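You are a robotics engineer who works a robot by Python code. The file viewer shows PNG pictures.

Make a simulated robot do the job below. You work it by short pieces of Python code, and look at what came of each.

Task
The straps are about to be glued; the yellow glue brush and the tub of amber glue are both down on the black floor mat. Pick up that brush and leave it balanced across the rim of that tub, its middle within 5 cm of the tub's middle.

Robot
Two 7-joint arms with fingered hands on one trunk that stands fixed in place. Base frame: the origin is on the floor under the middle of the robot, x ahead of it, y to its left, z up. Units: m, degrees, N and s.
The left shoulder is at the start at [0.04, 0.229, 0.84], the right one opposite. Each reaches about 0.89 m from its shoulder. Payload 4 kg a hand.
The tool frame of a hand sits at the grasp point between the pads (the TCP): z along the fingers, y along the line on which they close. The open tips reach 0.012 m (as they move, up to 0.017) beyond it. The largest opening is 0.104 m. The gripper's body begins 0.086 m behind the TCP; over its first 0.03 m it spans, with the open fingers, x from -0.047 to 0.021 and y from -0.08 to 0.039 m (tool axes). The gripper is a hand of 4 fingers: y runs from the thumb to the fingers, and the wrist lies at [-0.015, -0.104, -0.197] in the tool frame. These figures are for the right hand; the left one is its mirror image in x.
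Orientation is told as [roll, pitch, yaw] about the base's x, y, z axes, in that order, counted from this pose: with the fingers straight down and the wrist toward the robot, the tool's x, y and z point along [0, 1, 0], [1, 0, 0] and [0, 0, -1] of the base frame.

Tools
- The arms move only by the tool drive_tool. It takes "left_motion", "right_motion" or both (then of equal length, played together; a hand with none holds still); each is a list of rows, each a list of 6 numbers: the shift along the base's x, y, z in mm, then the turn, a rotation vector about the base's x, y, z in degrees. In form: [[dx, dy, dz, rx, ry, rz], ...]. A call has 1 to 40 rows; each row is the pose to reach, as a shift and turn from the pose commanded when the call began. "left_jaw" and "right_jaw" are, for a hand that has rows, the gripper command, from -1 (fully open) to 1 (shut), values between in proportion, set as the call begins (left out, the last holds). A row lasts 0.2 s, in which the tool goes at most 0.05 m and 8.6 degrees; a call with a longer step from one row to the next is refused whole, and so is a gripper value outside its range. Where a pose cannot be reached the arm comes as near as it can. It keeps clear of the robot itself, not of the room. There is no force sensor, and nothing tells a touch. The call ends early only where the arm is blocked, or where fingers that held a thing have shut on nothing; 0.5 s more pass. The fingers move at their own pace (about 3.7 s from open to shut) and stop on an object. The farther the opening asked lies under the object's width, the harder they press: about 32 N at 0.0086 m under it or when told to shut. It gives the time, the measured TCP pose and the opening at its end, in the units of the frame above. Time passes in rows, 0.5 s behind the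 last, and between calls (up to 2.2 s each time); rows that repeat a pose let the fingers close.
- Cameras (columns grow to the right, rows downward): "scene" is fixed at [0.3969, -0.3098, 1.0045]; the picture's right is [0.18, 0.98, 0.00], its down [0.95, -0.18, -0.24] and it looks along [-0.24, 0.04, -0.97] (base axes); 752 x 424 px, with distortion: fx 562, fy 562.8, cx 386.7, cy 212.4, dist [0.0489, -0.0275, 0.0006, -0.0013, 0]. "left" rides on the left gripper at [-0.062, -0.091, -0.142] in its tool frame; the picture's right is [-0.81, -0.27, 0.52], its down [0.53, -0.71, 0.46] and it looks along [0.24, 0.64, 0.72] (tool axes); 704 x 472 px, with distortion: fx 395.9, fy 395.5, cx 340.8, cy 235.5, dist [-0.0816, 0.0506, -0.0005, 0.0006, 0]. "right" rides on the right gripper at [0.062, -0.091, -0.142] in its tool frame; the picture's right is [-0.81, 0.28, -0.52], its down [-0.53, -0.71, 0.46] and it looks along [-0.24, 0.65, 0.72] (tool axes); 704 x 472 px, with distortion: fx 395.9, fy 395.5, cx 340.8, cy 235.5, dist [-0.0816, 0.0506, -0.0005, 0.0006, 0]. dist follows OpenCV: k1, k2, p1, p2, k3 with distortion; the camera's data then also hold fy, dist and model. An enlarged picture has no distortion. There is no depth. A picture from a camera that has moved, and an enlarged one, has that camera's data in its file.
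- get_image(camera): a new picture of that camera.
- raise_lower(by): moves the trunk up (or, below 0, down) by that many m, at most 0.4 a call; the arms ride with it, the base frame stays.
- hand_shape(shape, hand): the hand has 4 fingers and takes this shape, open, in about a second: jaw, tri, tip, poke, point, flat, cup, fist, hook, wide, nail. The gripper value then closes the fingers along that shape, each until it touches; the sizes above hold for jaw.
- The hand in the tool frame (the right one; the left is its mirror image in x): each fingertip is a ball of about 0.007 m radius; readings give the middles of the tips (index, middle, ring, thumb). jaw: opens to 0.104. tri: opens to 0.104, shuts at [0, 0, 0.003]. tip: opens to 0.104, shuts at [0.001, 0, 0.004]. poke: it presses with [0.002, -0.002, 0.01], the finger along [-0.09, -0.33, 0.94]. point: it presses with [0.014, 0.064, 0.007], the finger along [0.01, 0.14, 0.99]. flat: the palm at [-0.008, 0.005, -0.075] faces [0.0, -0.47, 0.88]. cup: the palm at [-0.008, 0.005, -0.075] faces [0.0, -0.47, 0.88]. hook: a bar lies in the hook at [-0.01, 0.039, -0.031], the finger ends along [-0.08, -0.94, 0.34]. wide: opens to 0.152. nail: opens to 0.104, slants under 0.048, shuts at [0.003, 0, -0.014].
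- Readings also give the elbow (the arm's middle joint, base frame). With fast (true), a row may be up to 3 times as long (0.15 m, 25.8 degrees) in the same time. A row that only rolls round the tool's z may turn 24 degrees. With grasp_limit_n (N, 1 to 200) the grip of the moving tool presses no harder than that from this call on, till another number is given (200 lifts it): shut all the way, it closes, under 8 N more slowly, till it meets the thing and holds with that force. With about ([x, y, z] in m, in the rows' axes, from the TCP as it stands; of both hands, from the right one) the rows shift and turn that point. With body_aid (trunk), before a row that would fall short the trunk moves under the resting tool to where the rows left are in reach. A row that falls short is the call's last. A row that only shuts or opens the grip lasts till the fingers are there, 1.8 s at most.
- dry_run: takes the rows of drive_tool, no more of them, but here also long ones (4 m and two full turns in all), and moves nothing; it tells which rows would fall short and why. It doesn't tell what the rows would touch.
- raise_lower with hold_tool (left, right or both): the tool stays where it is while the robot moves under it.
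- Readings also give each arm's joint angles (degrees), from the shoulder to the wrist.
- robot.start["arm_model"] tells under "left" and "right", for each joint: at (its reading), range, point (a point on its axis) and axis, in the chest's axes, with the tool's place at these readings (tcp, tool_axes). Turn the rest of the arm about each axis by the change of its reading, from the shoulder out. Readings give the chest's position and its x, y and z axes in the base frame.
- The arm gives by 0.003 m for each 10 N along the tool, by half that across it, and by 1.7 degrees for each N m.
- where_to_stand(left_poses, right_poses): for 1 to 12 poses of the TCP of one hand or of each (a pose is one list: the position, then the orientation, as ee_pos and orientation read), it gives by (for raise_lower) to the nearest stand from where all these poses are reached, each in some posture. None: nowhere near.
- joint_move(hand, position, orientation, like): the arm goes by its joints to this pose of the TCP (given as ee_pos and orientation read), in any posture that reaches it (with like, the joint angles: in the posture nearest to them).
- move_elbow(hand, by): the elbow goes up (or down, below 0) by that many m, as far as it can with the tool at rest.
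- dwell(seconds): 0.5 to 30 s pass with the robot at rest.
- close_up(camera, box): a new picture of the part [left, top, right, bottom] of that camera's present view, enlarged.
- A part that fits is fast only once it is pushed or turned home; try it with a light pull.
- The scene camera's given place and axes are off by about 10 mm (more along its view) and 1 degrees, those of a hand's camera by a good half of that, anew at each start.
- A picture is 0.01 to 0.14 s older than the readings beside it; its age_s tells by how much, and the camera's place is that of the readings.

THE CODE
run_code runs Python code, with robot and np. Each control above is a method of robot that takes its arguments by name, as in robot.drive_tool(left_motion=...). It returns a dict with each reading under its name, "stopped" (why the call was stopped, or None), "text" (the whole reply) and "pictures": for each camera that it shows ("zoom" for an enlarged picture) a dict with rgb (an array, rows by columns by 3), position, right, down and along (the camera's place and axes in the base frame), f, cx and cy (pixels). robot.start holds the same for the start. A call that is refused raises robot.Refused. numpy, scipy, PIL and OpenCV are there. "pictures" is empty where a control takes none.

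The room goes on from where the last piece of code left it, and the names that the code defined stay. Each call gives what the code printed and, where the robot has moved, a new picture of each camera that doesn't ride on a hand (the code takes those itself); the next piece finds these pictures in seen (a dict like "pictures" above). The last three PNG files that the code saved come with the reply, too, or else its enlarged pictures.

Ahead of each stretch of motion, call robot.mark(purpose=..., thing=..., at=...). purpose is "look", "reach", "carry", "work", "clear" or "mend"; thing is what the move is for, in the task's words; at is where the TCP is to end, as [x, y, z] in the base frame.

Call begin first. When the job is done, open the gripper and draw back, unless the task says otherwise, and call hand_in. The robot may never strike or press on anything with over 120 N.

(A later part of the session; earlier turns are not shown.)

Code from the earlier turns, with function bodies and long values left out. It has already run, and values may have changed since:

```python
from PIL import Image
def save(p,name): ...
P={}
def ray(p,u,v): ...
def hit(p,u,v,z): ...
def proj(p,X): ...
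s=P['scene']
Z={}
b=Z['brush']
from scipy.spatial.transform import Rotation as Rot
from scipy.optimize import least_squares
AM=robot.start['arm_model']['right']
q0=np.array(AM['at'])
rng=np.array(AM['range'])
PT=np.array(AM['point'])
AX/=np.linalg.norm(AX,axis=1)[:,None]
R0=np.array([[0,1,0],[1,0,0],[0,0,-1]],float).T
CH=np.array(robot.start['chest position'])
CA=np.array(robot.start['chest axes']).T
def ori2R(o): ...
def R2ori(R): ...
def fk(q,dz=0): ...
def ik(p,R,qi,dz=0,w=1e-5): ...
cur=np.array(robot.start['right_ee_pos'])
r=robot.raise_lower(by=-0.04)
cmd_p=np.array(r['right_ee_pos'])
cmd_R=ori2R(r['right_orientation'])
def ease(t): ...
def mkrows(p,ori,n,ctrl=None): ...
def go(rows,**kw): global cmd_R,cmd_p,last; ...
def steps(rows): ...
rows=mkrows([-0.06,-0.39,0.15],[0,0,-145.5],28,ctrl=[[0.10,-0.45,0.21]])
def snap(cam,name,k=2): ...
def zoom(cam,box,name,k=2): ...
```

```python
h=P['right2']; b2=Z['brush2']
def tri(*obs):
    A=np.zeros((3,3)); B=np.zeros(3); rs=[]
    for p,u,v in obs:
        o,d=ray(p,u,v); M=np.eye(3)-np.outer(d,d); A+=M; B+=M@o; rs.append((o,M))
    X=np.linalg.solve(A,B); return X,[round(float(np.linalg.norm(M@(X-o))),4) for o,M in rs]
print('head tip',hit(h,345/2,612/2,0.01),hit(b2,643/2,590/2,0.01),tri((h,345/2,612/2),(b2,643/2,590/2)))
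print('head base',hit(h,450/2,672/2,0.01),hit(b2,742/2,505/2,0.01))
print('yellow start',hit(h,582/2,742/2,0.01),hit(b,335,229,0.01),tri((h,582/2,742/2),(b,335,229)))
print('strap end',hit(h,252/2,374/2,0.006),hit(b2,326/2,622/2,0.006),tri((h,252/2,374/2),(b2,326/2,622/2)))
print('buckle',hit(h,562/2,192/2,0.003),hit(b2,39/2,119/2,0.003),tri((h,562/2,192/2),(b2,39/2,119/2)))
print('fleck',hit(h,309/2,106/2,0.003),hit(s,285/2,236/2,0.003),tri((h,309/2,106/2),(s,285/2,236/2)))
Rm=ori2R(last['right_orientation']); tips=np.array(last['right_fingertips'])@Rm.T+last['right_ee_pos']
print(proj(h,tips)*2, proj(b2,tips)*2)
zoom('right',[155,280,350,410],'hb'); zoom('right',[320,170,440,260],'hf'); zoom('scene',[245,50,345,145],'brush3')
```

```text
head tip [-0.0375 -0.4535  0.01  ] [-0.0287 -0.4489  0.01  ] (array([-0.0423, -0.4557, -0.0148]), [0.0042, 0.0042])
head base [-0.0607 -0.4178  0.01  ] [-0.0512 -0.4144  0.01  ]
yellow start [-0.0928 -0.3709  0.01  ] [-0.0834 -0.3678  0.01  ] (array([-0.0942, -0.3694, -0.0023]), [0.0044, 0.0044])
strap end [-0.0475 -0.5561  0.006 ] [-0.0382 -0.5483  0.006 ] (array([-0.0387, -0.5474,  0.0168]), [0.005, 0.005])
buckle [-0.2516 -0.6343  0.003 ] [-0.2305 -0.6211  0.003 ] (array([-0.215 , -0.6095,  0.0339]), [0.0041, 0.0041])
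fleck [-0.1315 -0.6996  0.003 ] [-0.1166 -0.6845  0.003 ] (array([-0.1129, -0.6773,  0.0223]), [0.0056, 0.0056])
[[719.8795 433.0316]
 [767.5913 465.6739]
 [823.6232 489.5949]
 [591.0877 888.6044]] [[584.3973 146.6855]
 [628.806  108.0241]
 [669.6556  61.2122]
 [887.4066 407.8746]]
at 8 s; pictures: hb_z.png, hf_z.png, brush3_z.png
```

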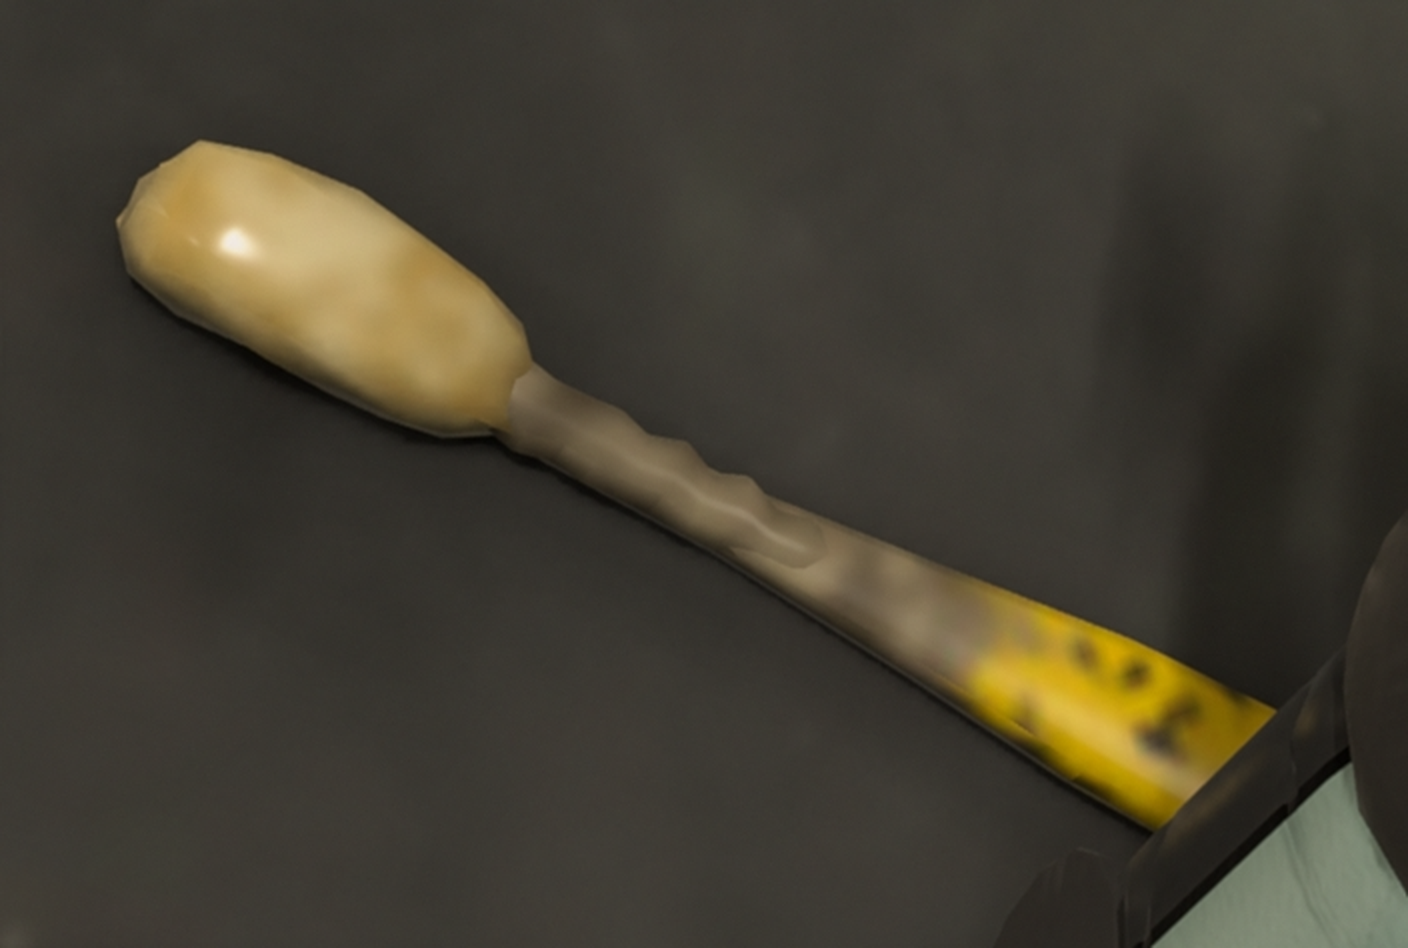

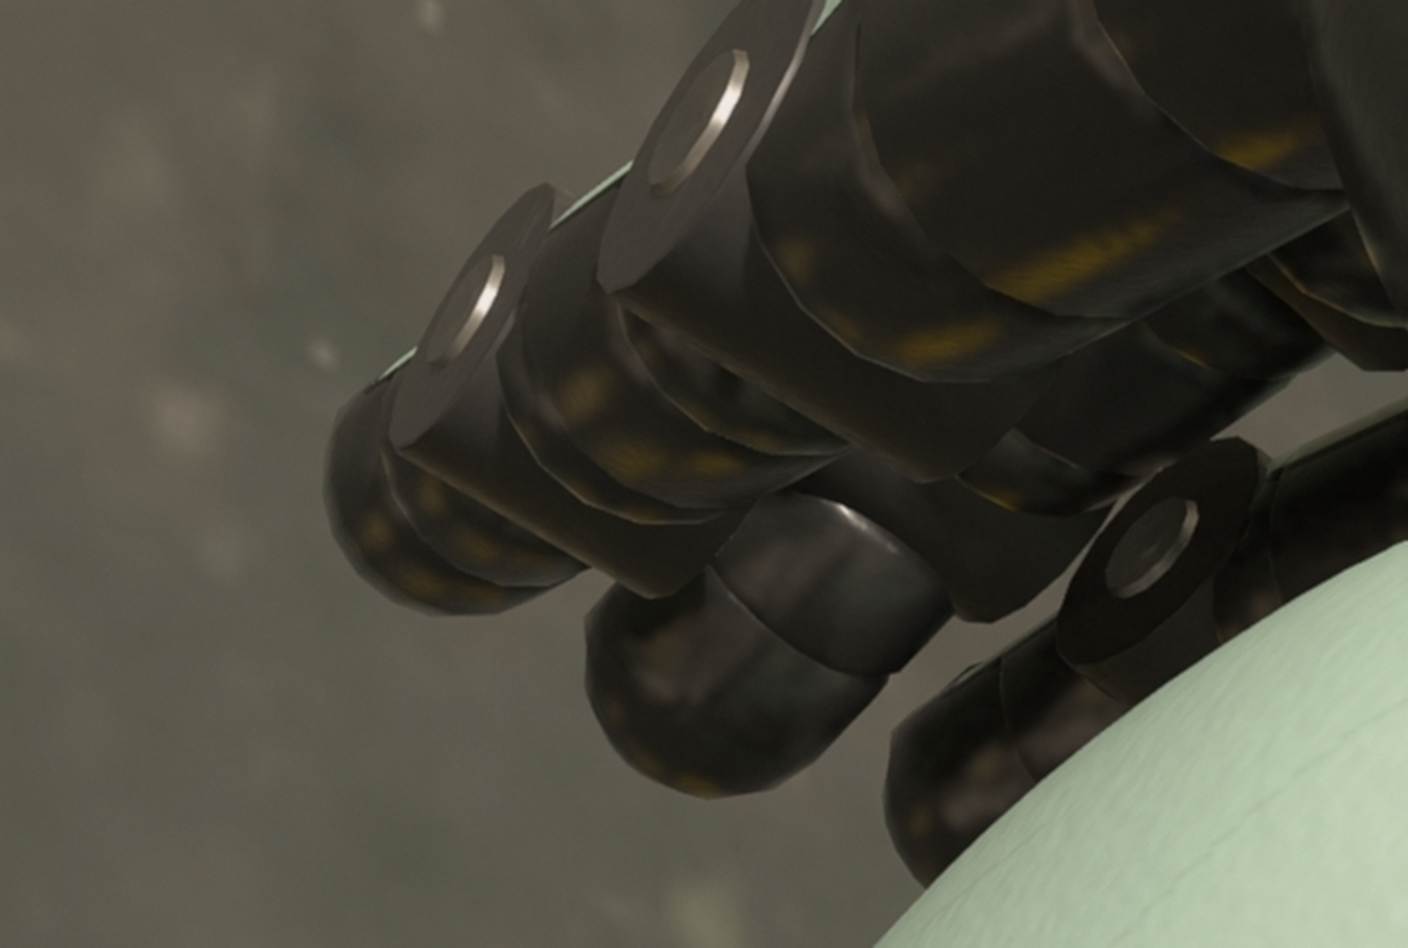

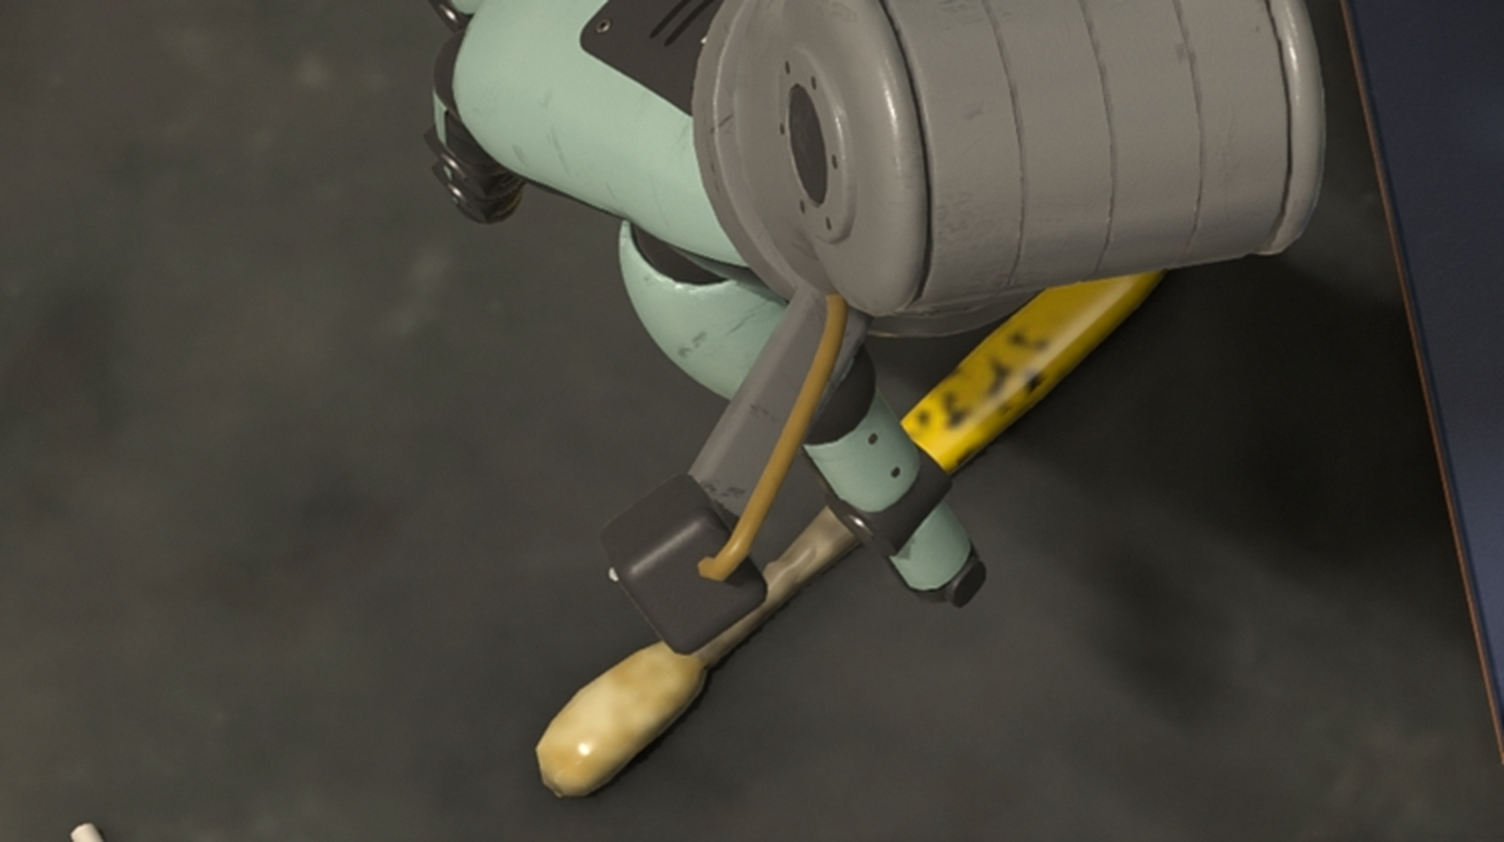

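```python
print('guard top',tri((P['right'],213/2,528/2),(s,820/2,545/2)),'guard tip',tri((P['right'],288/2,481/2),(s,830/2,612/2)))
im=Image.fromarray(P['right1']['rgb']); im.resize((1408,944),Image.LANCZOS).save('right1.png')
hb=Z['hb']
for n,uv in [('tip',(140,185)),('headbase',(520,405)),('yellow',(975,645)),('wide',(1215,765))]:
    print(n,hit(hb,uv[0]/2,uv[1]/2,0.009))
for g in [[-0.103,-0.356,0.012],[-0.11,-0.346,0.008]]:
    rr=mkrows(g,[0,0,-145.7],10); print(robot.dry_run(right_motion=rr)['text'])
    q,e=ik(np.array(g),ori2R([0,0,-145.7]),np.array(last['right_joint angles']),-0.04); print(q,fk(q,-0.04)[2])
```

```text
guard top (array([ 0.2822, -0.25  ,  0.124 ]), [0.001, 0.001]) guard tip (array([ 0.3317, -0.2508,  0.0798]), [0.0001, 0.0001])
tip [-0.0379 -0.4543  0.009 ]
headbase [-0.061  -0.4175  0.009 ]
yellow [-0.0922 -0.3719  0.009 ]
wide [-0.1103 -0.3467  0.009 ]
right hand would fall short: row 8, 9, 10 (row 8: the arm would meet the robot's body; short by 0.014 m and 0.0 degrees; no clear posture reaches the last pose from here; it does with the tool turned by [8.0, -12.0, 0.0] degrees about the base axes; with body_aid the robot looks for a place from which the rows are in reach)
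right fingertips at the last pose, as now bent (base frame): [[-0.147, -0.394, 0.008], [-0.158, -0.381, 0.007], [-0.167, -0.366, 0.011], [-0.054, -0.323, 0.009]]
[-36.0414   5.3056   1.529   62.1404 -16.904  -58.8814 159.1752] [[ 0.0396 -0.158   0.8   ]
 [ 0.0397 -0.229   0.8   ]
 [-0.0208 -0.2386  0.7168]
 [-0.1375 -0.2617  0.5048]
 [-0.1201 -0.2705  0.4011]
 [-0.0252 -0.2847  0.2093]
 [-0.0526 -0.3034  0.1653]]
right hand would fall short: row 7, 8, 9, 10 (row 7: the arm would meet the robot's body; short by 0.012 m and 0.0 degrees; no clear posture reaches the last pose from here; it does with the tool turned by [8.0, -12.0, 0.0] degrees about the base axes; with body_aid the robot looks for a place from which the rows are in reach)
right fingertips at the last pose, as now bent (base frame): [[-0.154, -0.384, 0.004], [-0.165, -0.371, 0.003], [-0.174, -0.356, 0.007], [-0.061, -0.313, 0.005]]
[-35.8735   4.4714   0.9515  60.5611 -18.162  -57.7877 160.6851] [[ 0.0396 -0.158   0.8   ]
 [ 0.0397 -0.229   0.8   ]
 [-0.0207 -0.2371  0.7165]
 [-0.1369 -0.2564  0.5039]
 [-0.1222 -0.2635  0.3997]
 [-0.0322 -0.2747  0.2053]
 [-0.0596 -0.2934  0.1613]]
at 8 s; pictures: scene, right1.png
```

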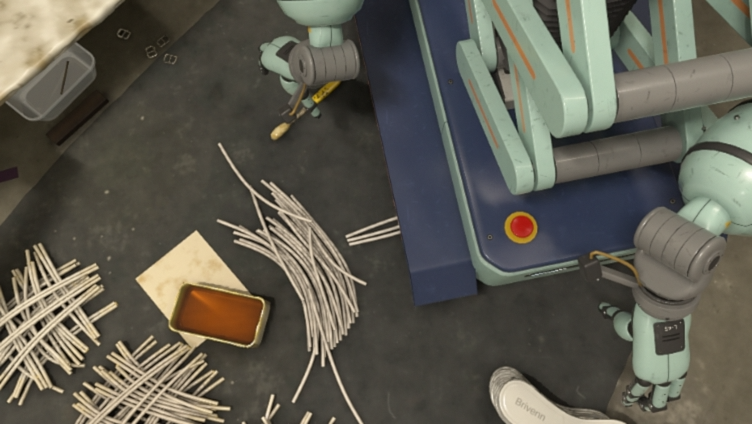

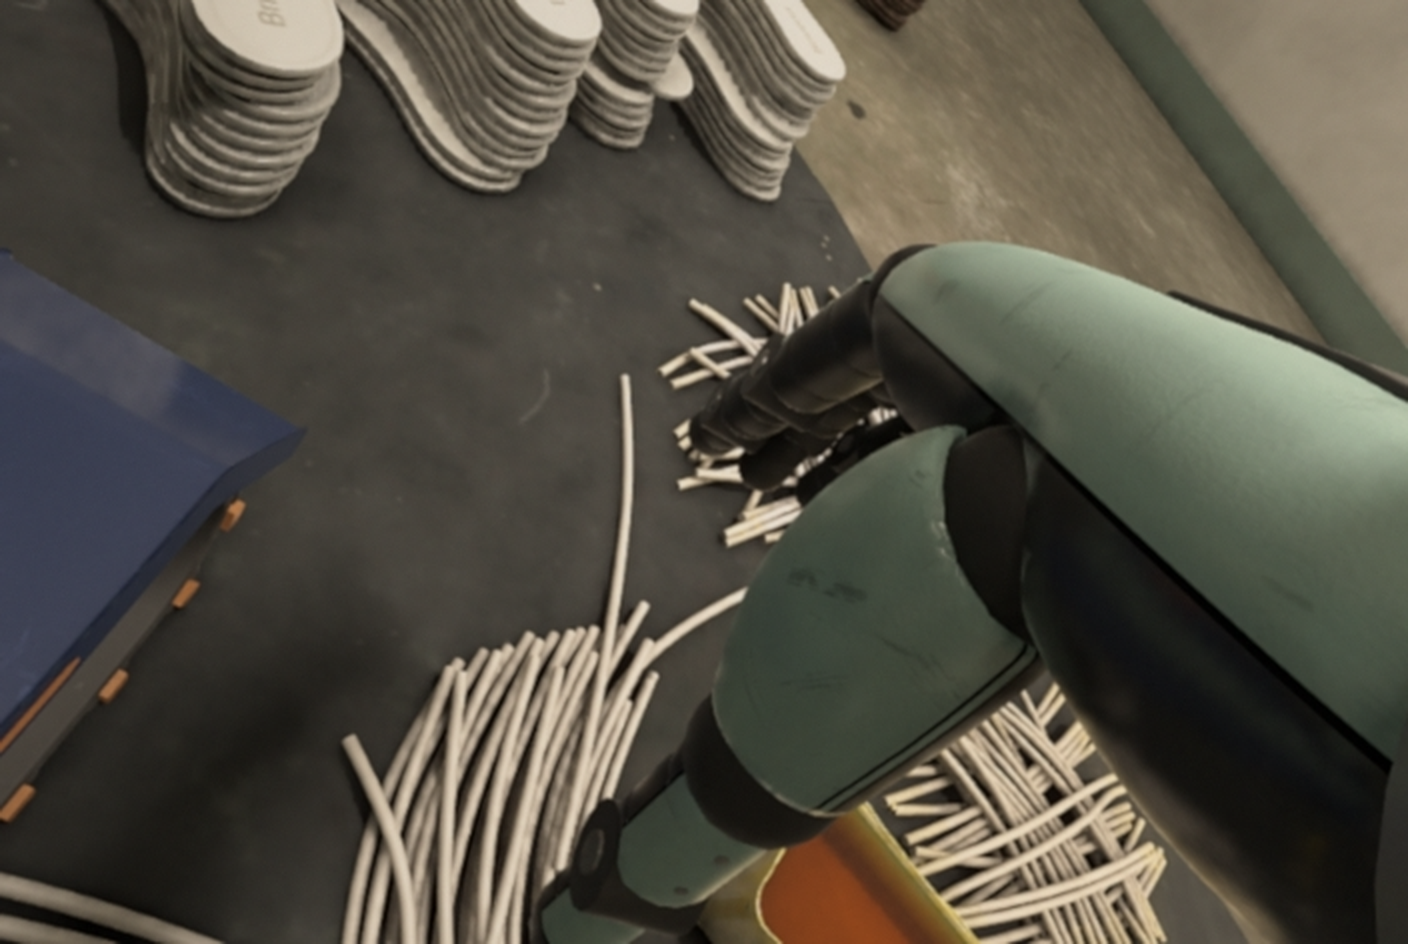

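```python
ys=np.array([-0.0922,-0.3719,0]); ub=np.array([-0.558,0.830,0]); nb=np.array([0.830,0.558,0])
def lean(yaw,ty,tx=0):
    R=ori2R([0,0,yaw])
    return R@Rot.from_euler('y',-ty,degrees=True).as_matrix()@Rot.from_euler('x',tx,degrees=True).as_matrix()
print(lean(-146,10)@[-0.015,-0.104,-0.197],lean(-146,0,10)@[-0.015,-0.104,-0.197],lean(-146,0)@[-0.015,-0.104,-0.197])
for z in [0.012,-0.006]:
  for d in [0.008,0.016]:
    for tx in [0,3]:
        out=[]
        for ty in [0,3,5,7,10,13]:
            g=ys+ub*d+[0,0,z]
            t_=robot.dry_run(right_motion=mkrows(g,R2ori(lean(-146,ty,tx)),8))['text']
            out.append((ty,'ok' if t_.startswith('every') else 'x'))
        print(z,d,tx,out)
```

```text
[0.0971 0.042  0.1966] [0.0482 0.0506 0.2121] [0.0778 0.0706 0.197 ]
0.012 0.008 0 [(0, 'x'), (3, 'ok'), (5, 'ok'), (7, 'ok'), (10, 'ok'), (13, 'ok')]
0.012 0.008 3 [(0, 'ok'), (3, 'ok'), (5, 'ok'), (7, 'ok'), (10, 'ok'), (13, 'ok')]
0.012 0.016 0 [(0, 'x'), (3, 'x'), (5, 'ok'), (7, 'ok'), (10, 'ok'), (13, 'ok')]
0.012 0.016 3 [(0, 'x'), (3, 'ok'), (5, 'ok'), (7, 'ok'), (10, 'ok'), (13, 'ok')]
-0.006 0.008 0 [(0, 'x'), (3, 'ok'), (5, 'ok'), (7, 'ok'), (10, 'ok'), (13, 'ok')]
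-0.006 0.008 3 [(0, 'ok'), (3, 'ok'), (5, 'ok'), (7, 'ok'), (10, 'ok'), (13, 'ok')]
-0.006 0.016 0 [(0, 'x'), (3, 'x'), (5, 'ok'), (7, 'ok'), (10, 'ok'), (13, 'ok')]
-0.006 0.016 3 [(0, 'x'), (3, 'ok'), (5, 'ok'), (7, 'ok'), (10, 'ok'), (13, 'ok')]
at 8 s; pictures: scene
```

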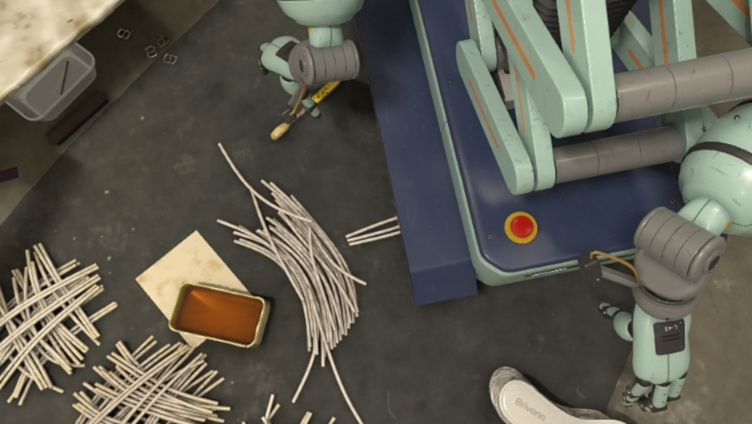

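```python
g=ys+ub*0.012
robot.mark(purpose='reach',thing='yellow glue brush',at=[float(g[0]),float(g[1]),0.016])
r=robot.hand_shape(shape='tri',hand='right'); print(r['right_fingertips'],r['right_width'])
Rg=lean(-146,5)
rows=mkrows(g+[0,0,0.05],R2ori(Rg),10,ctrl=[g+[0,0,0.12]]); print(steps(rows))
go(rows,right_jaw=0.18)
snap('right','right3'); zoom('right',[120,230,460,460],'hb3')
```

```text
[[0.0096, 0.0576, 0.0022], [-0.0087, 0.0588, 0.0035], [-0.0247, -0.0069, -0.0528], [0.0, -0.0592, 0.0017]] 0.1023
(np.float64(17.561452847495666), np.float64(0.77639315006612))
stopped None
time: 11.7
right_ee_pos: [-0.0996, -0.3634, 0.0481]
right_orientation: [-4.9, 0.0, -146.0]
right_width: 0.041
right_shape: tri
right_fingertips: [[0.0089, 0.0276, 0.0041], [-0.0086, 0.0277, 0.0041], [-0.0256, -0.0065, -0.0541], [-0.0005, -0.0297, 0.0032]]
right_joint angles: [-40.4, 7.3, 3.4, 73.2, -9.1, -66.5, 150.3]
right_elbow: [-0.1568, -0.2752, 0.5206]
right joints allow a turn about the tool's z of: [150.0, -20.0]
trunk travel left (down, up): [-0.006, 0.501]
chest position: [0.0029, 0.0068, 0.802]
chest axes: [[1.0, 0.0, -0.0028], [0.0, 1.0, -0.007], [0.0028, 0.007, 1.0]]
cmd [-0.0989 -0.3619  0.05  ] [  -5.    0. -146.]
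at 12 s; pictures: scene, right3.png, hb3_z.png
```

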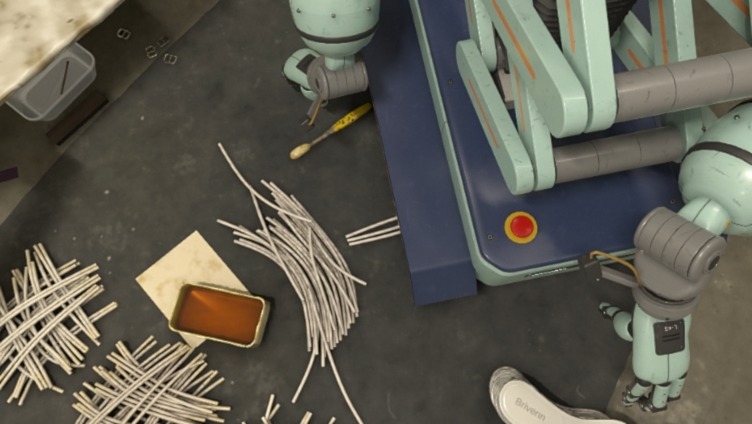

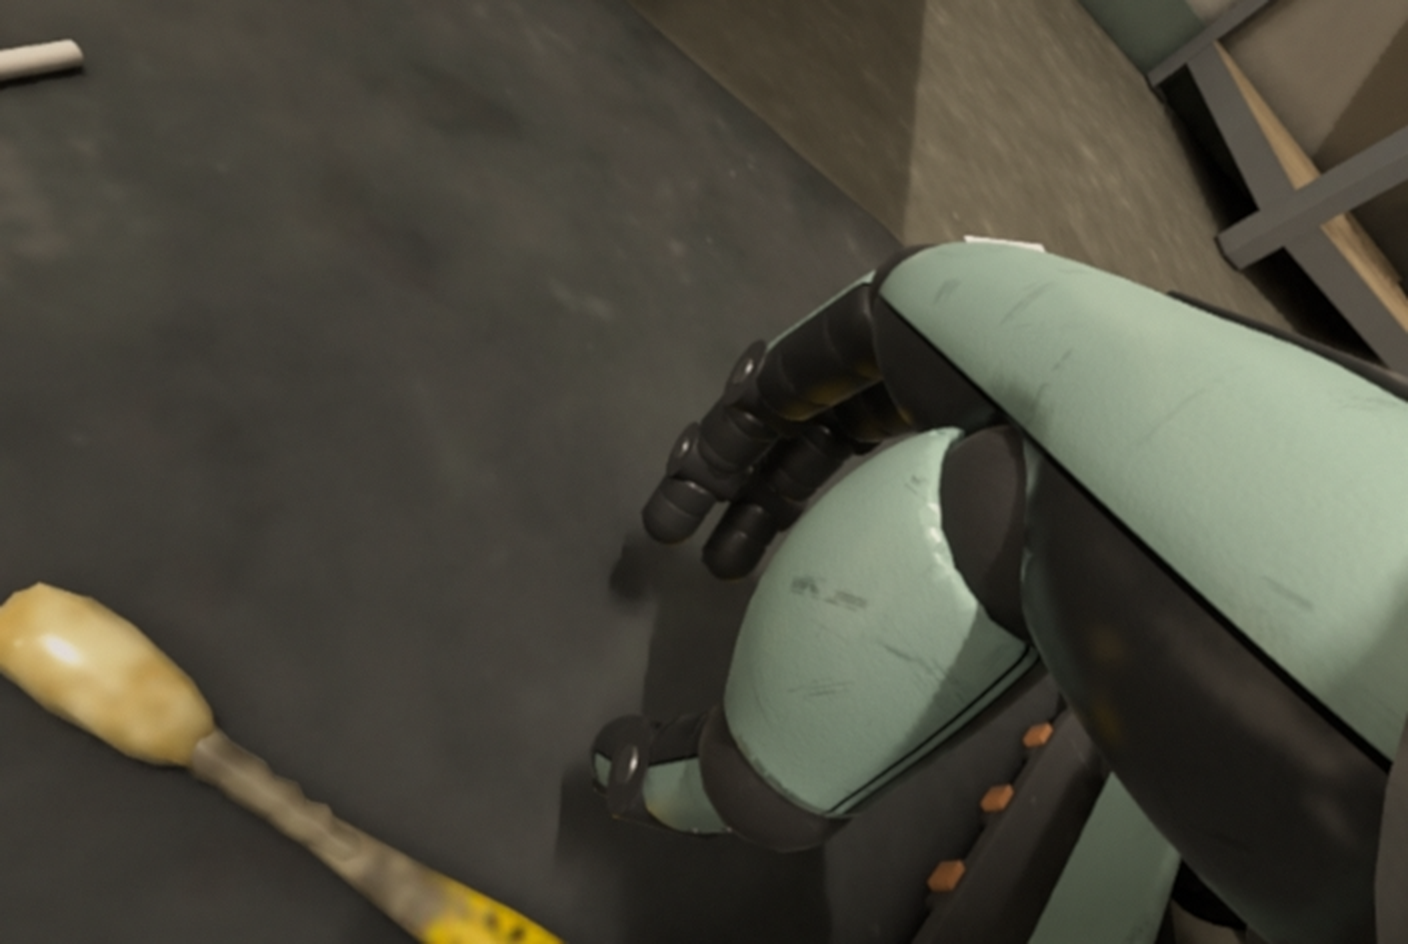

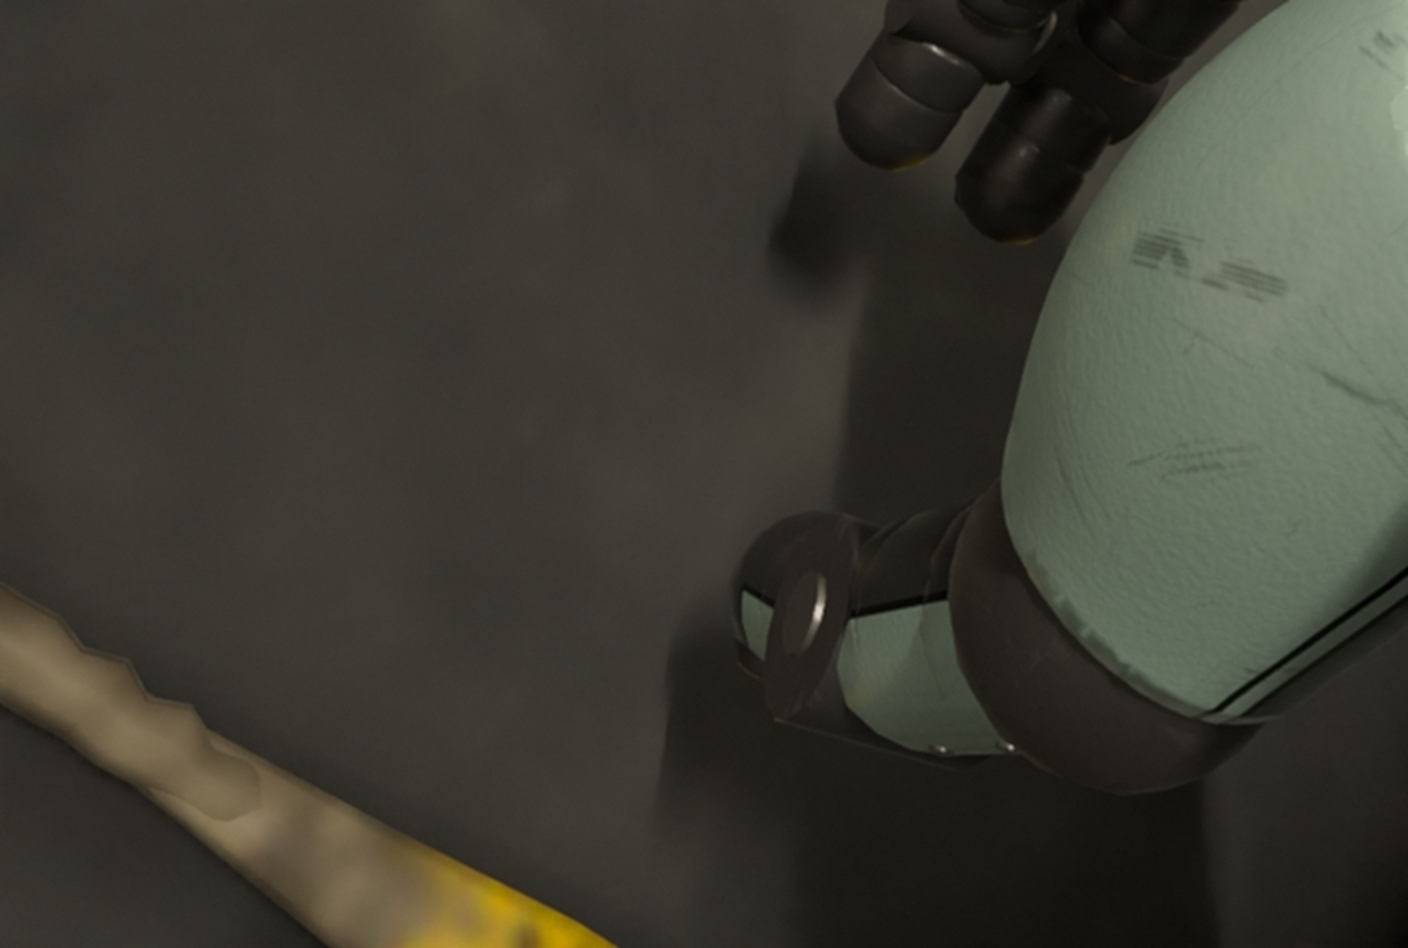

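```python
b4=zoom('scene',[265,70,405,180],'brush4')
h3=P['right3']
print('headbase',hit(h3,204/2,750/2,0.009),'yellow',hit(h3,436/2,910/2,0.009))
print('strap end',tri((h3,78/2,55/2),(h,252/2,374/2)))
hb4=zoom('right',[0,272,300,472],'hb4')
print(last['time'], robot.get_image(camera='scene')['text'])
```

```text
headbase [-0.0108 -0.3866  0.009 ] yellow [-0.0356 -0.3366  0.009 ]
strap end (array([-0.046 , -0.5546,  0.0084]), [0.0006, 0.0006])
11.7 taken
at 12 s; pictures: brush4_z.png, hb4_z.png
```

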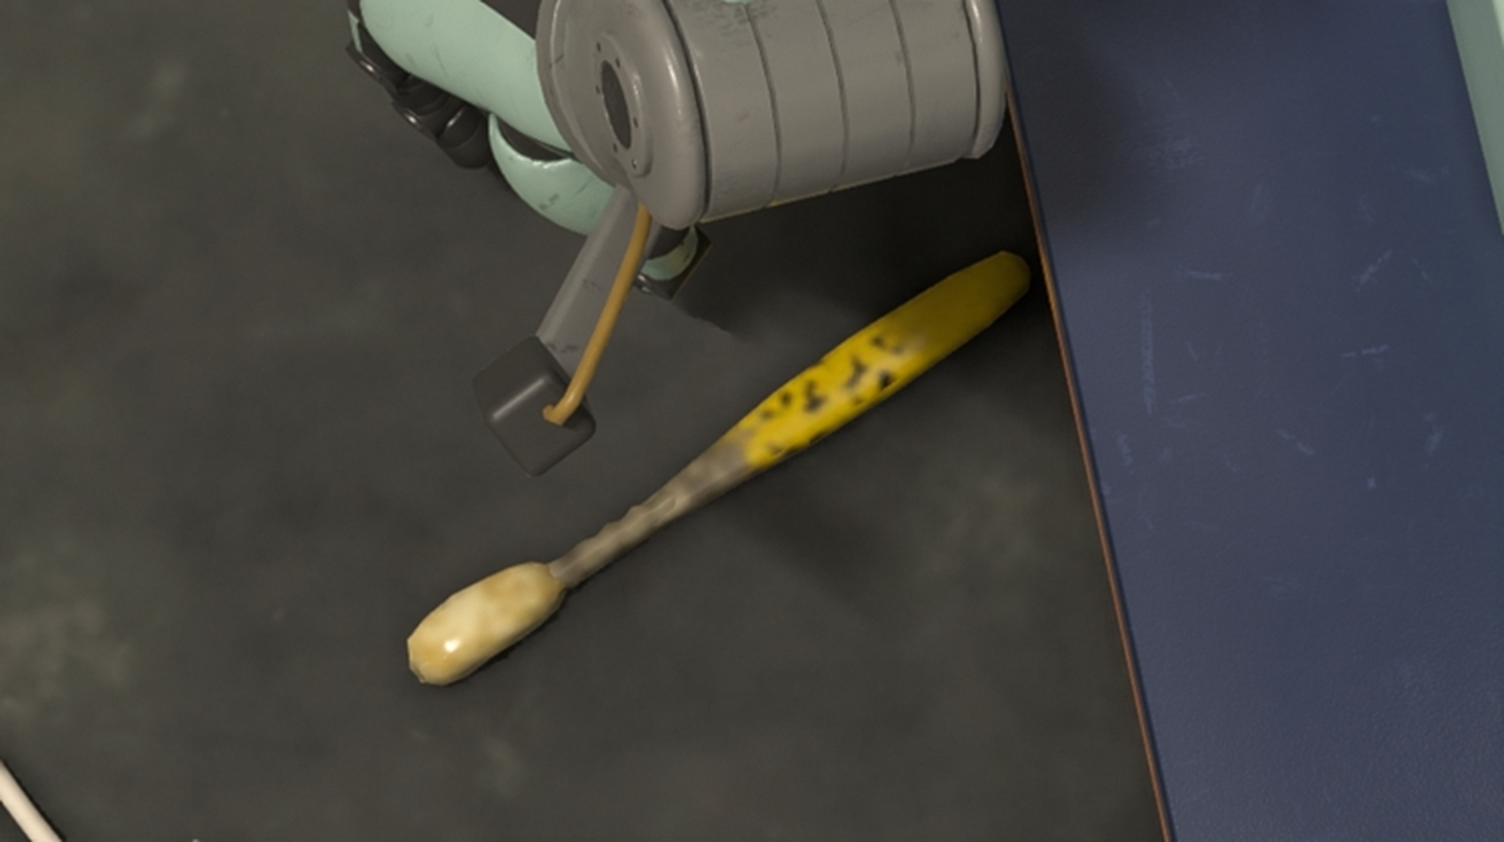

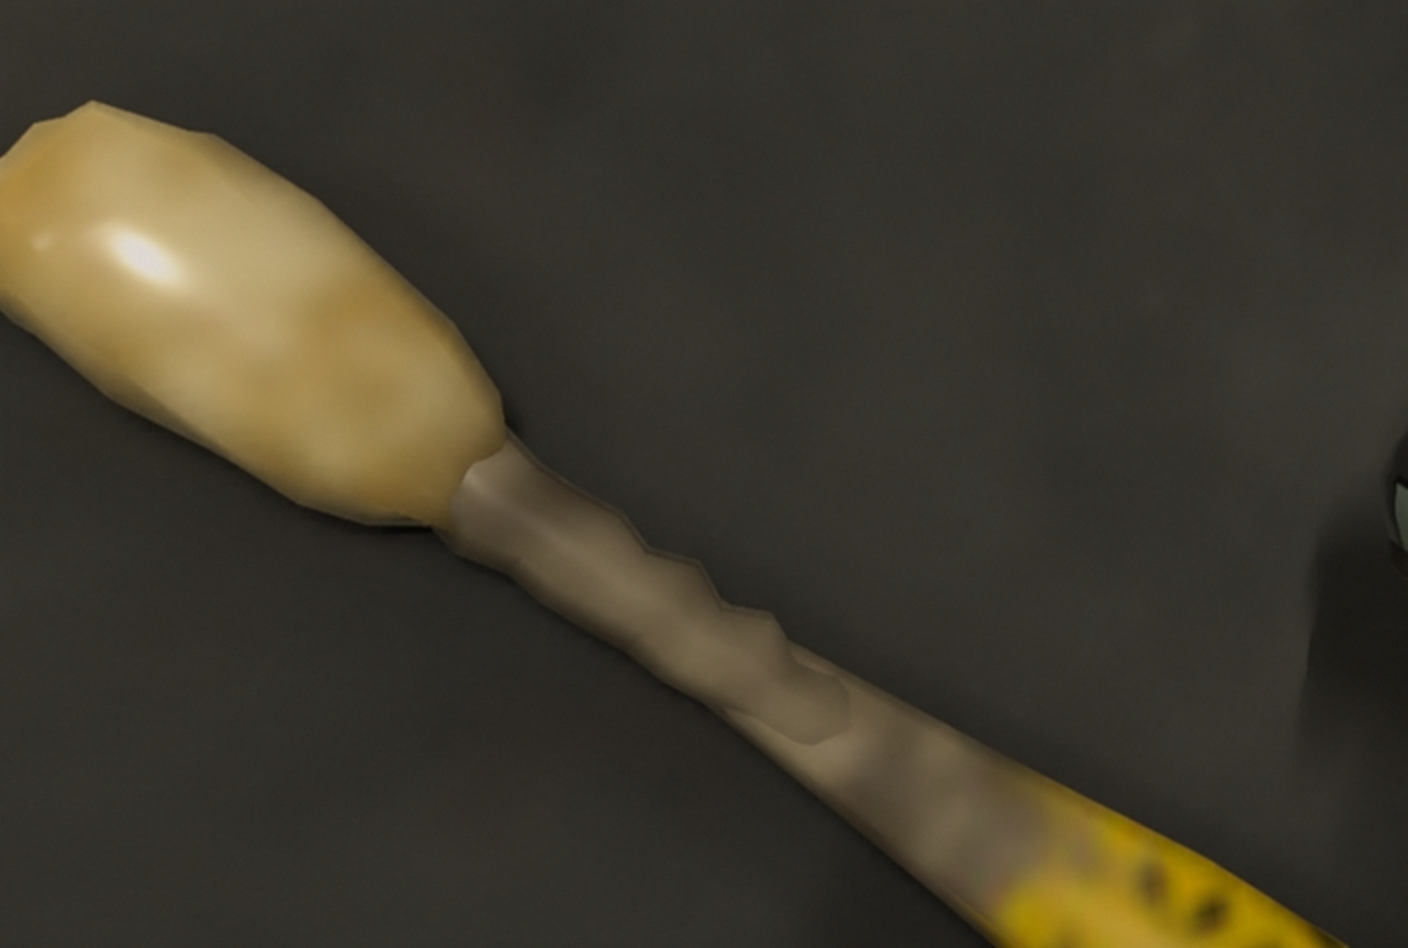

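```python
off=np.array([-0.009,-0.004,0])
e=hit(b4,1020/2,266/2,0.009)+off; tp=hit(b4,414/2,668/2,0.009)+off; y_=hit(b4,744/2,446/2,0.009)+off
print(e,tp,y_,np.linalg.norm(e-tp),np.degrees(np.arctan2(*(tp-e)[[1,0]])))
print('handle mid',hit(b4,840/2,388/2,0.009)+off)
A=hit(hb4,478/2,485/2,0.009);B=hit(hb4,1025/2,858/2,0.009); print(A,B,np.degrees(np.arctan2(*(A-B)[[1,0]])))
# height from scale, features seen in both hand views
for z in [0.0,0.005,0.01,0.015,0.02]:
    f1=[hit(hb,u/2,v/2,z) for u,v in [(200,140),(749,476),(1135,676),(1085,655)]]
    f2=[hit(hb4,u/2,v/2,z) for u,v in [(94,101),(773,614),(1212,912),(1152,884)]]
    print(z,[round(np.linalg.norm(f1[0]-f1[i])-np.linalg.norm(f2[0]-f2[i]),4) for i in (1,2,3)])
ub=(e-tp)/np.linalg.norm(e-tp); ys=np.array([B[0],B[1],0]); yaw=np.degrees(np.arctan2(-ub[1],-ub[0]))-90; print(ub,yaw)
for d in [0.004,0.012]:
    for tx in [0,4,8]:
        out=[]
        for ty in [3,5,7,9,11,14]:
            g=ys+ub*d+[0,0,0.012]
            t_=robot.dry_run(right_motion=mkrows(g,R2ori(lean(yaw,ty,tx)),8,ctrl=[g+[0,0,0.05]]))['text']
            out.append((ty,'ok' if t_.startswith('every') else 'x'))
        print(d,tx,out)
print(t_)
```

```text
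[-0.0713 -0.2598  0.009 ] [ 0.0058 -0.4238  0.009 ] [-0.0365 -0.3354  0.009 ] 0.18118931951004846 -64.8204371287451
handle mid [-0.0473 -0.3095  0.009 ]
[-0.0107 -0.387   0.009 ] [-0.0357 -0.3364  0.009 ] -63.68123383382251
0.0 [np.float64(-0.0028), np.float64(-0.0039), np.float64(-0.0036)]
0.005 [np.float64(-0.002), np.float64(-0.0026), np.float64(-0.0024)]
0.01 [np.float64(-0.0013), np.float64(-0.0013), np.float64(-0.0012)]
0.015 [np.float64(-0.0005), np.float64(-0.0), np.float64(0.0)]
0.02 [np.float64(0.0002), np.float64(0.0013), np.float64(0.0012)]
[-0.4255  0.905   0.    ] -154.82043712874508
0.004 0 [(3, 'x'), (5, 'x'), (7, 'x'), (9, 'ok'), (11, 'ok'), (14, 'ok')]
0.004 4 [(3, 'x'), (5, 'x'), (7, 'ok'), (9, 'ok'), (11, 'ok'), (14, 'ok')]
0.004 8 [(3, 'x'), (5, 'ok'), (7, 'ok'), (9, 'ok'), (11, 'ok'), (14, 'ok')]
0.012 0 [(3, 'x'), (5, 'x'), (7, 'x'), (9, 'x'), (11, 'x'), (14, 'ok')]
0.012 4 [(3, 'x'), (5, 'x'), (7, 'x'), (9, 'ok'), (11, 'ok'), (14, 'ok')]
0.012 8 [(3, 'x'), (5, 'x'), (7, 'ok'), (9, 'ok'), (11, 'ok'), (14, 'ok')]
every row is in reach
right fingertips at the last pose, as now bent (base frame): [[-0.062, -0.344, 0.001], [-0.07, -0.328, 0.005], [-0.046, -0.316, 0.07], [-0.014, -0.314, 0.012]]
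at 12 s; pictures: scene
```

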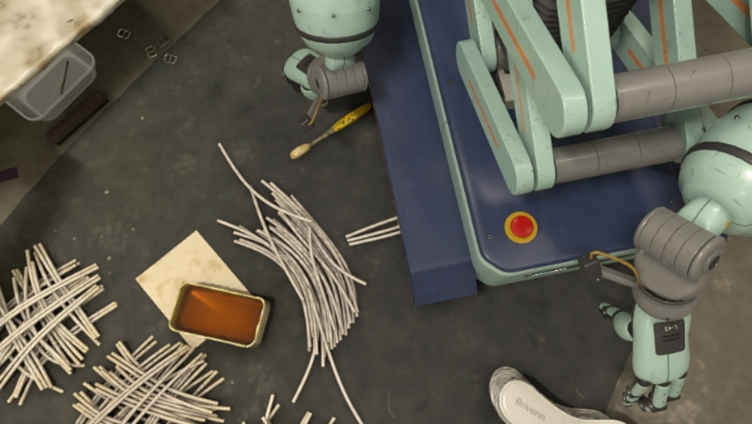

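```python
def adj(p,x):
    q=dict(p); M=np.stack([p['right'],p['down'],p['along']],1)
    q['position']=p['position']+M@x[:3]; M2=M@Rot.from_rotvec(x[3:]).as_matrix()
    q['right'],q['down'],q['along']=M2.T; return q
tips2=tips.copy()
tips3=np.array(last['right_fingertips'])@ori2R(last['right_orientation']).T+last['right_ee_pos']
print(proj(Z['hf'],tips2[:2])*2,proj(Z['hb3'],tips3[[0,1,3]])*2,proj(Z['brush3'],tips2[[0,3]])*2,proj(b4,tips3[[0]])*2)
h0,h1=P['right'],P['right1']
known=[('h',Z['hf'],tips2[0],(450,488)),('h',Z['hf'],tips2[1],(708,672)),('h',Z['hb3'],tips3[0],(893,112)),('h',Z['hb3'],tips3[1],(1012,186)),('h',Z['hb3'],tips3[3],(815,594)),
       ('s',Z['brush3'],tips2[0],(489,192)),('s',Z['brush3'],tips2[3],(950,570)),('s',b4,tips3[0],(470,143))]
# (height over the mat or None, observations at 2x)
feats=[(0.0035,[('h',h,252,374),('h',h3,78,55),('s',b2,326,622)]),
       (0.0,[('h',h,309,106),('s',s,285,236)]),
       (-0.001,[('h',h,562,192),('s',b2,39,119)]),
       (0.0,[('h',h,573,478),('h',h3,560,290)]),
       (0.0,[('h',h0,573,321),('h',h1,597,287)]),
       (None,[('h',h0,597,408),('h',h1,625,376)]),
       (0.0035,[('h',h0,714,612),('s',s,587,803)]),
       (None,[('h',h0,331,757),('h',h1,349,738),('s',s,731,568)]),
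       (None,[('h',h0,288,481),('h',h1,307,430),('s',s,830,612)]),
       (None,[('h',h0,22,324),('s',s,954,588)]),
       (None,[('h',h,1143,124),('h',h3,1152,79)]),
       (None,[('h',h,1229,307),('h',h3,1241,269)])]
X0=[tri(*[(o[1],o[2]/2,o[3]/2) for o in f[1]])[0] for f in feats]
def res(x):
    c={'h':x[:6],'s':x[6:12]}; m=x[12]; r=[x[:3]/0.004,x[3:6]/0.007,x[6:9]/np.array([0.008,0.008,0.015]),x[9:12]/0.012,[(m-0.003)/0.01]]
    for k,p,X,uv in known:
        dist=np.linalg.norm(X-p['position']); r.append((proj(adj(p,c[k]),X)[0]-np.array(uv)/2)/p['f']*dist/(0.0006 if k=='h' else 0.0012))
    for i,(hh,obs) in enumerate(feats):
        X=x[13+3*i:16+3*i]
        if hh is not None: r.append([(X[2]-m-hh)/0.0012])
        for k,p,u,v in obs: r.append((proj(adj(p,c[k]),X)[0]-np.array([u,v])/2)/p['f']/(0.003 if k=='h' else 0.0015))
    return np.concatenate(r)
sol=least_squares(res,np.r_[np.zeros(12),0.003,np.ravel(X0)],loss='soft_l1')
cov=np.linalg.inv(sol.jac.T@sol.jac); xh,xs=sol.x[:6],sol.x[6:12]
print(xh,xs,'mat',sol.x[12],np.sqrt(cov[12,12]),'rms',np.sqrt(np.mean(sol.fun**2))); print(sol.x[13:].reshape(-1,3))
for n,p,x,uv in [('yellow h',hb4,xh,(1025,858)),('headbase h',hb4,xh,(478,485)),('yellow s',b4,xs,(744,446)),('headbase s',b4,xs,(558,577)),('end',b4,xs,(1020,266)),('tip',b4,xs,(414,668))]:
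    print(n,hit(adj(p,x),uv[0]/2,uv[1]/2,0.009))
print('spot',tri((adj(hb4,xh),1212/2,912/2),(adj(b4,xs),786/2,398/2)))
```

```text
[[491.5039 490.7197]
 [741.1591 661.5377]] [[ 915.3932  104.8159]
 [1026.954   175.5514]
 [ 840.7001  566.7738]] [[461.8146 127.836 ]
 [908.1808 512.5964]] [[450.3482  90.3574]]
[ 0.0028 -0.0023  0.0055 -0.0088 -0.002   0.0005] [-0.0041  0.0002 -0.0068  0.0089 -0.0016  0.0078] mat 0.005777048172932541 0.0028414957517278313 rms 0.4657258727657569
[[-0.0507 -0.5521  0.0087]
 [-0.1325 -0.6908  0.006 ]
 [-0.249  -0.6266  0.005 ]
 [-0.1566 -0.4699  0.0059]
 [ 0.577  -0.3219  0.0058]
 [ 0.521  -0.3637  0.0085]
 [ 0.4338 -0.4844  0.0093]
 [ 0.2643 -0.3289  0.0146]
 [ 0.3254 -0.2577  0.0984]
 [ 0.3258 -0.1549  0.0984]
 [-1.5175 -0.6855  0.0093]
 [-1.2305 -0.358   0.0097]]
yellow h [-0.0404 -0.3369  0.009 ]
headbase h [-0.0158 -0.3872  0.009 ]
yellow s [-0.0406 -0.3346  0.009 ]
headbase s [-0.0151 -0.3857  0.009 ]
end [-0.0752 -0.258   0.009 ]
tip [ 0.0017 -0.4242  0.009 ]
spot (array([-0.0532, -0.322 ,  0.0059]), [0.0005, 0.0005])
at 12 s; pictures: none, as the robot has not moved
```

```python
ys=np.array([-0.040,-0.336,0]); g=ys+ub*0.007
for ty in [10,11,12,13]:
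    Rg=lean(-155,ty,0.5)
    rows=mkrows(g+[0,0,0.0185],R2ori(Rg),12,ctrl=[g+[0,-0.01,0.058],g+[0,0,0.05]])
    t_=robot.dry_run(right_motion=rows)['text']; print(ty,t_)
    if t_.startswith('every'): break
assert t_.startswith('every')
print((np.array(rows)[:,:3]/1000+cmd_p))
robot.mark(purpose='reach',thing='yellow glue brush',at=[float(g[0]),float(g[1]),0.017])
go(rows)
snap('right','right4'); zoom('right',[200,220,440,420],'hb5'); zoom('scene',[270,60,390,170],'brush5')
```

```text
10 every row is in reach
right fingertips at the last pose, as now bent (base frame): [[-0.065, -0.349, 0.011], [-0.072, -0.333, 0.015], [-0.043, -0.313, 0.076], [-0.017, -0.317, 0.014]]
[[-0.0961 -0.3608  0.0504]
 [-0.0884 -0.3576  0.0514]
 [-0.0778 -0.3529  0.0525]
 [-0.0666 -0.3475  0.0529]
 [-0.0569 -0.3421  0.0519]
 [-0.05   -0.3374  0.0491]
 [-0.0458 -0.3339  0.0442]
 [-0.0439 -0.3316  0.0378]
 [-0.0432 -0.3303  0.0309]
 [-0.043  -0.3298  0.0245]
 [-0.043  -0.3297  0.0201]
 [-0.043  -0.3297  0.0185]]
stopped None
time: 14.7
right_ee_pos: [-0.0421, -0.3328, 0.0223]
right_orientation: [-9.6, 1.0, -155.1]
right_width: 0.0427
right_shape: tri
right_fingertips: [[0.0089, 0.0276, 0.0041], [-0.0086, 0.0277, 0.0041], [-0.0256, -0.0065, -0.0541], [-0.0022, -0.0292, 0.0026]]
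right_joint angles: [-29.6, 5.5, 5.7, 65.1, -2.1, -71.6, 148.3]
right_elbow: [-0.1053, -0.2639, 0.4876]
right joints allow a turn about the tool's z of: [110.0, 0.0]
trunk travel left (down, up): [-0.006, 0.501]
chest position: [0.0023, 0.0069, 0.8038]
chest axes: [[1.0, 0.0, -0.0028], [0.0, 1.0, -0.0081], [0.0028, 0.0081, 1.0]]
cmd [-0.043  -0.3297  0.0185] [ -10.0004    0.4924 -155.0868]
at 15 s; pictures: scene, right4.png, hb5_z.png, brush5_z.png
```

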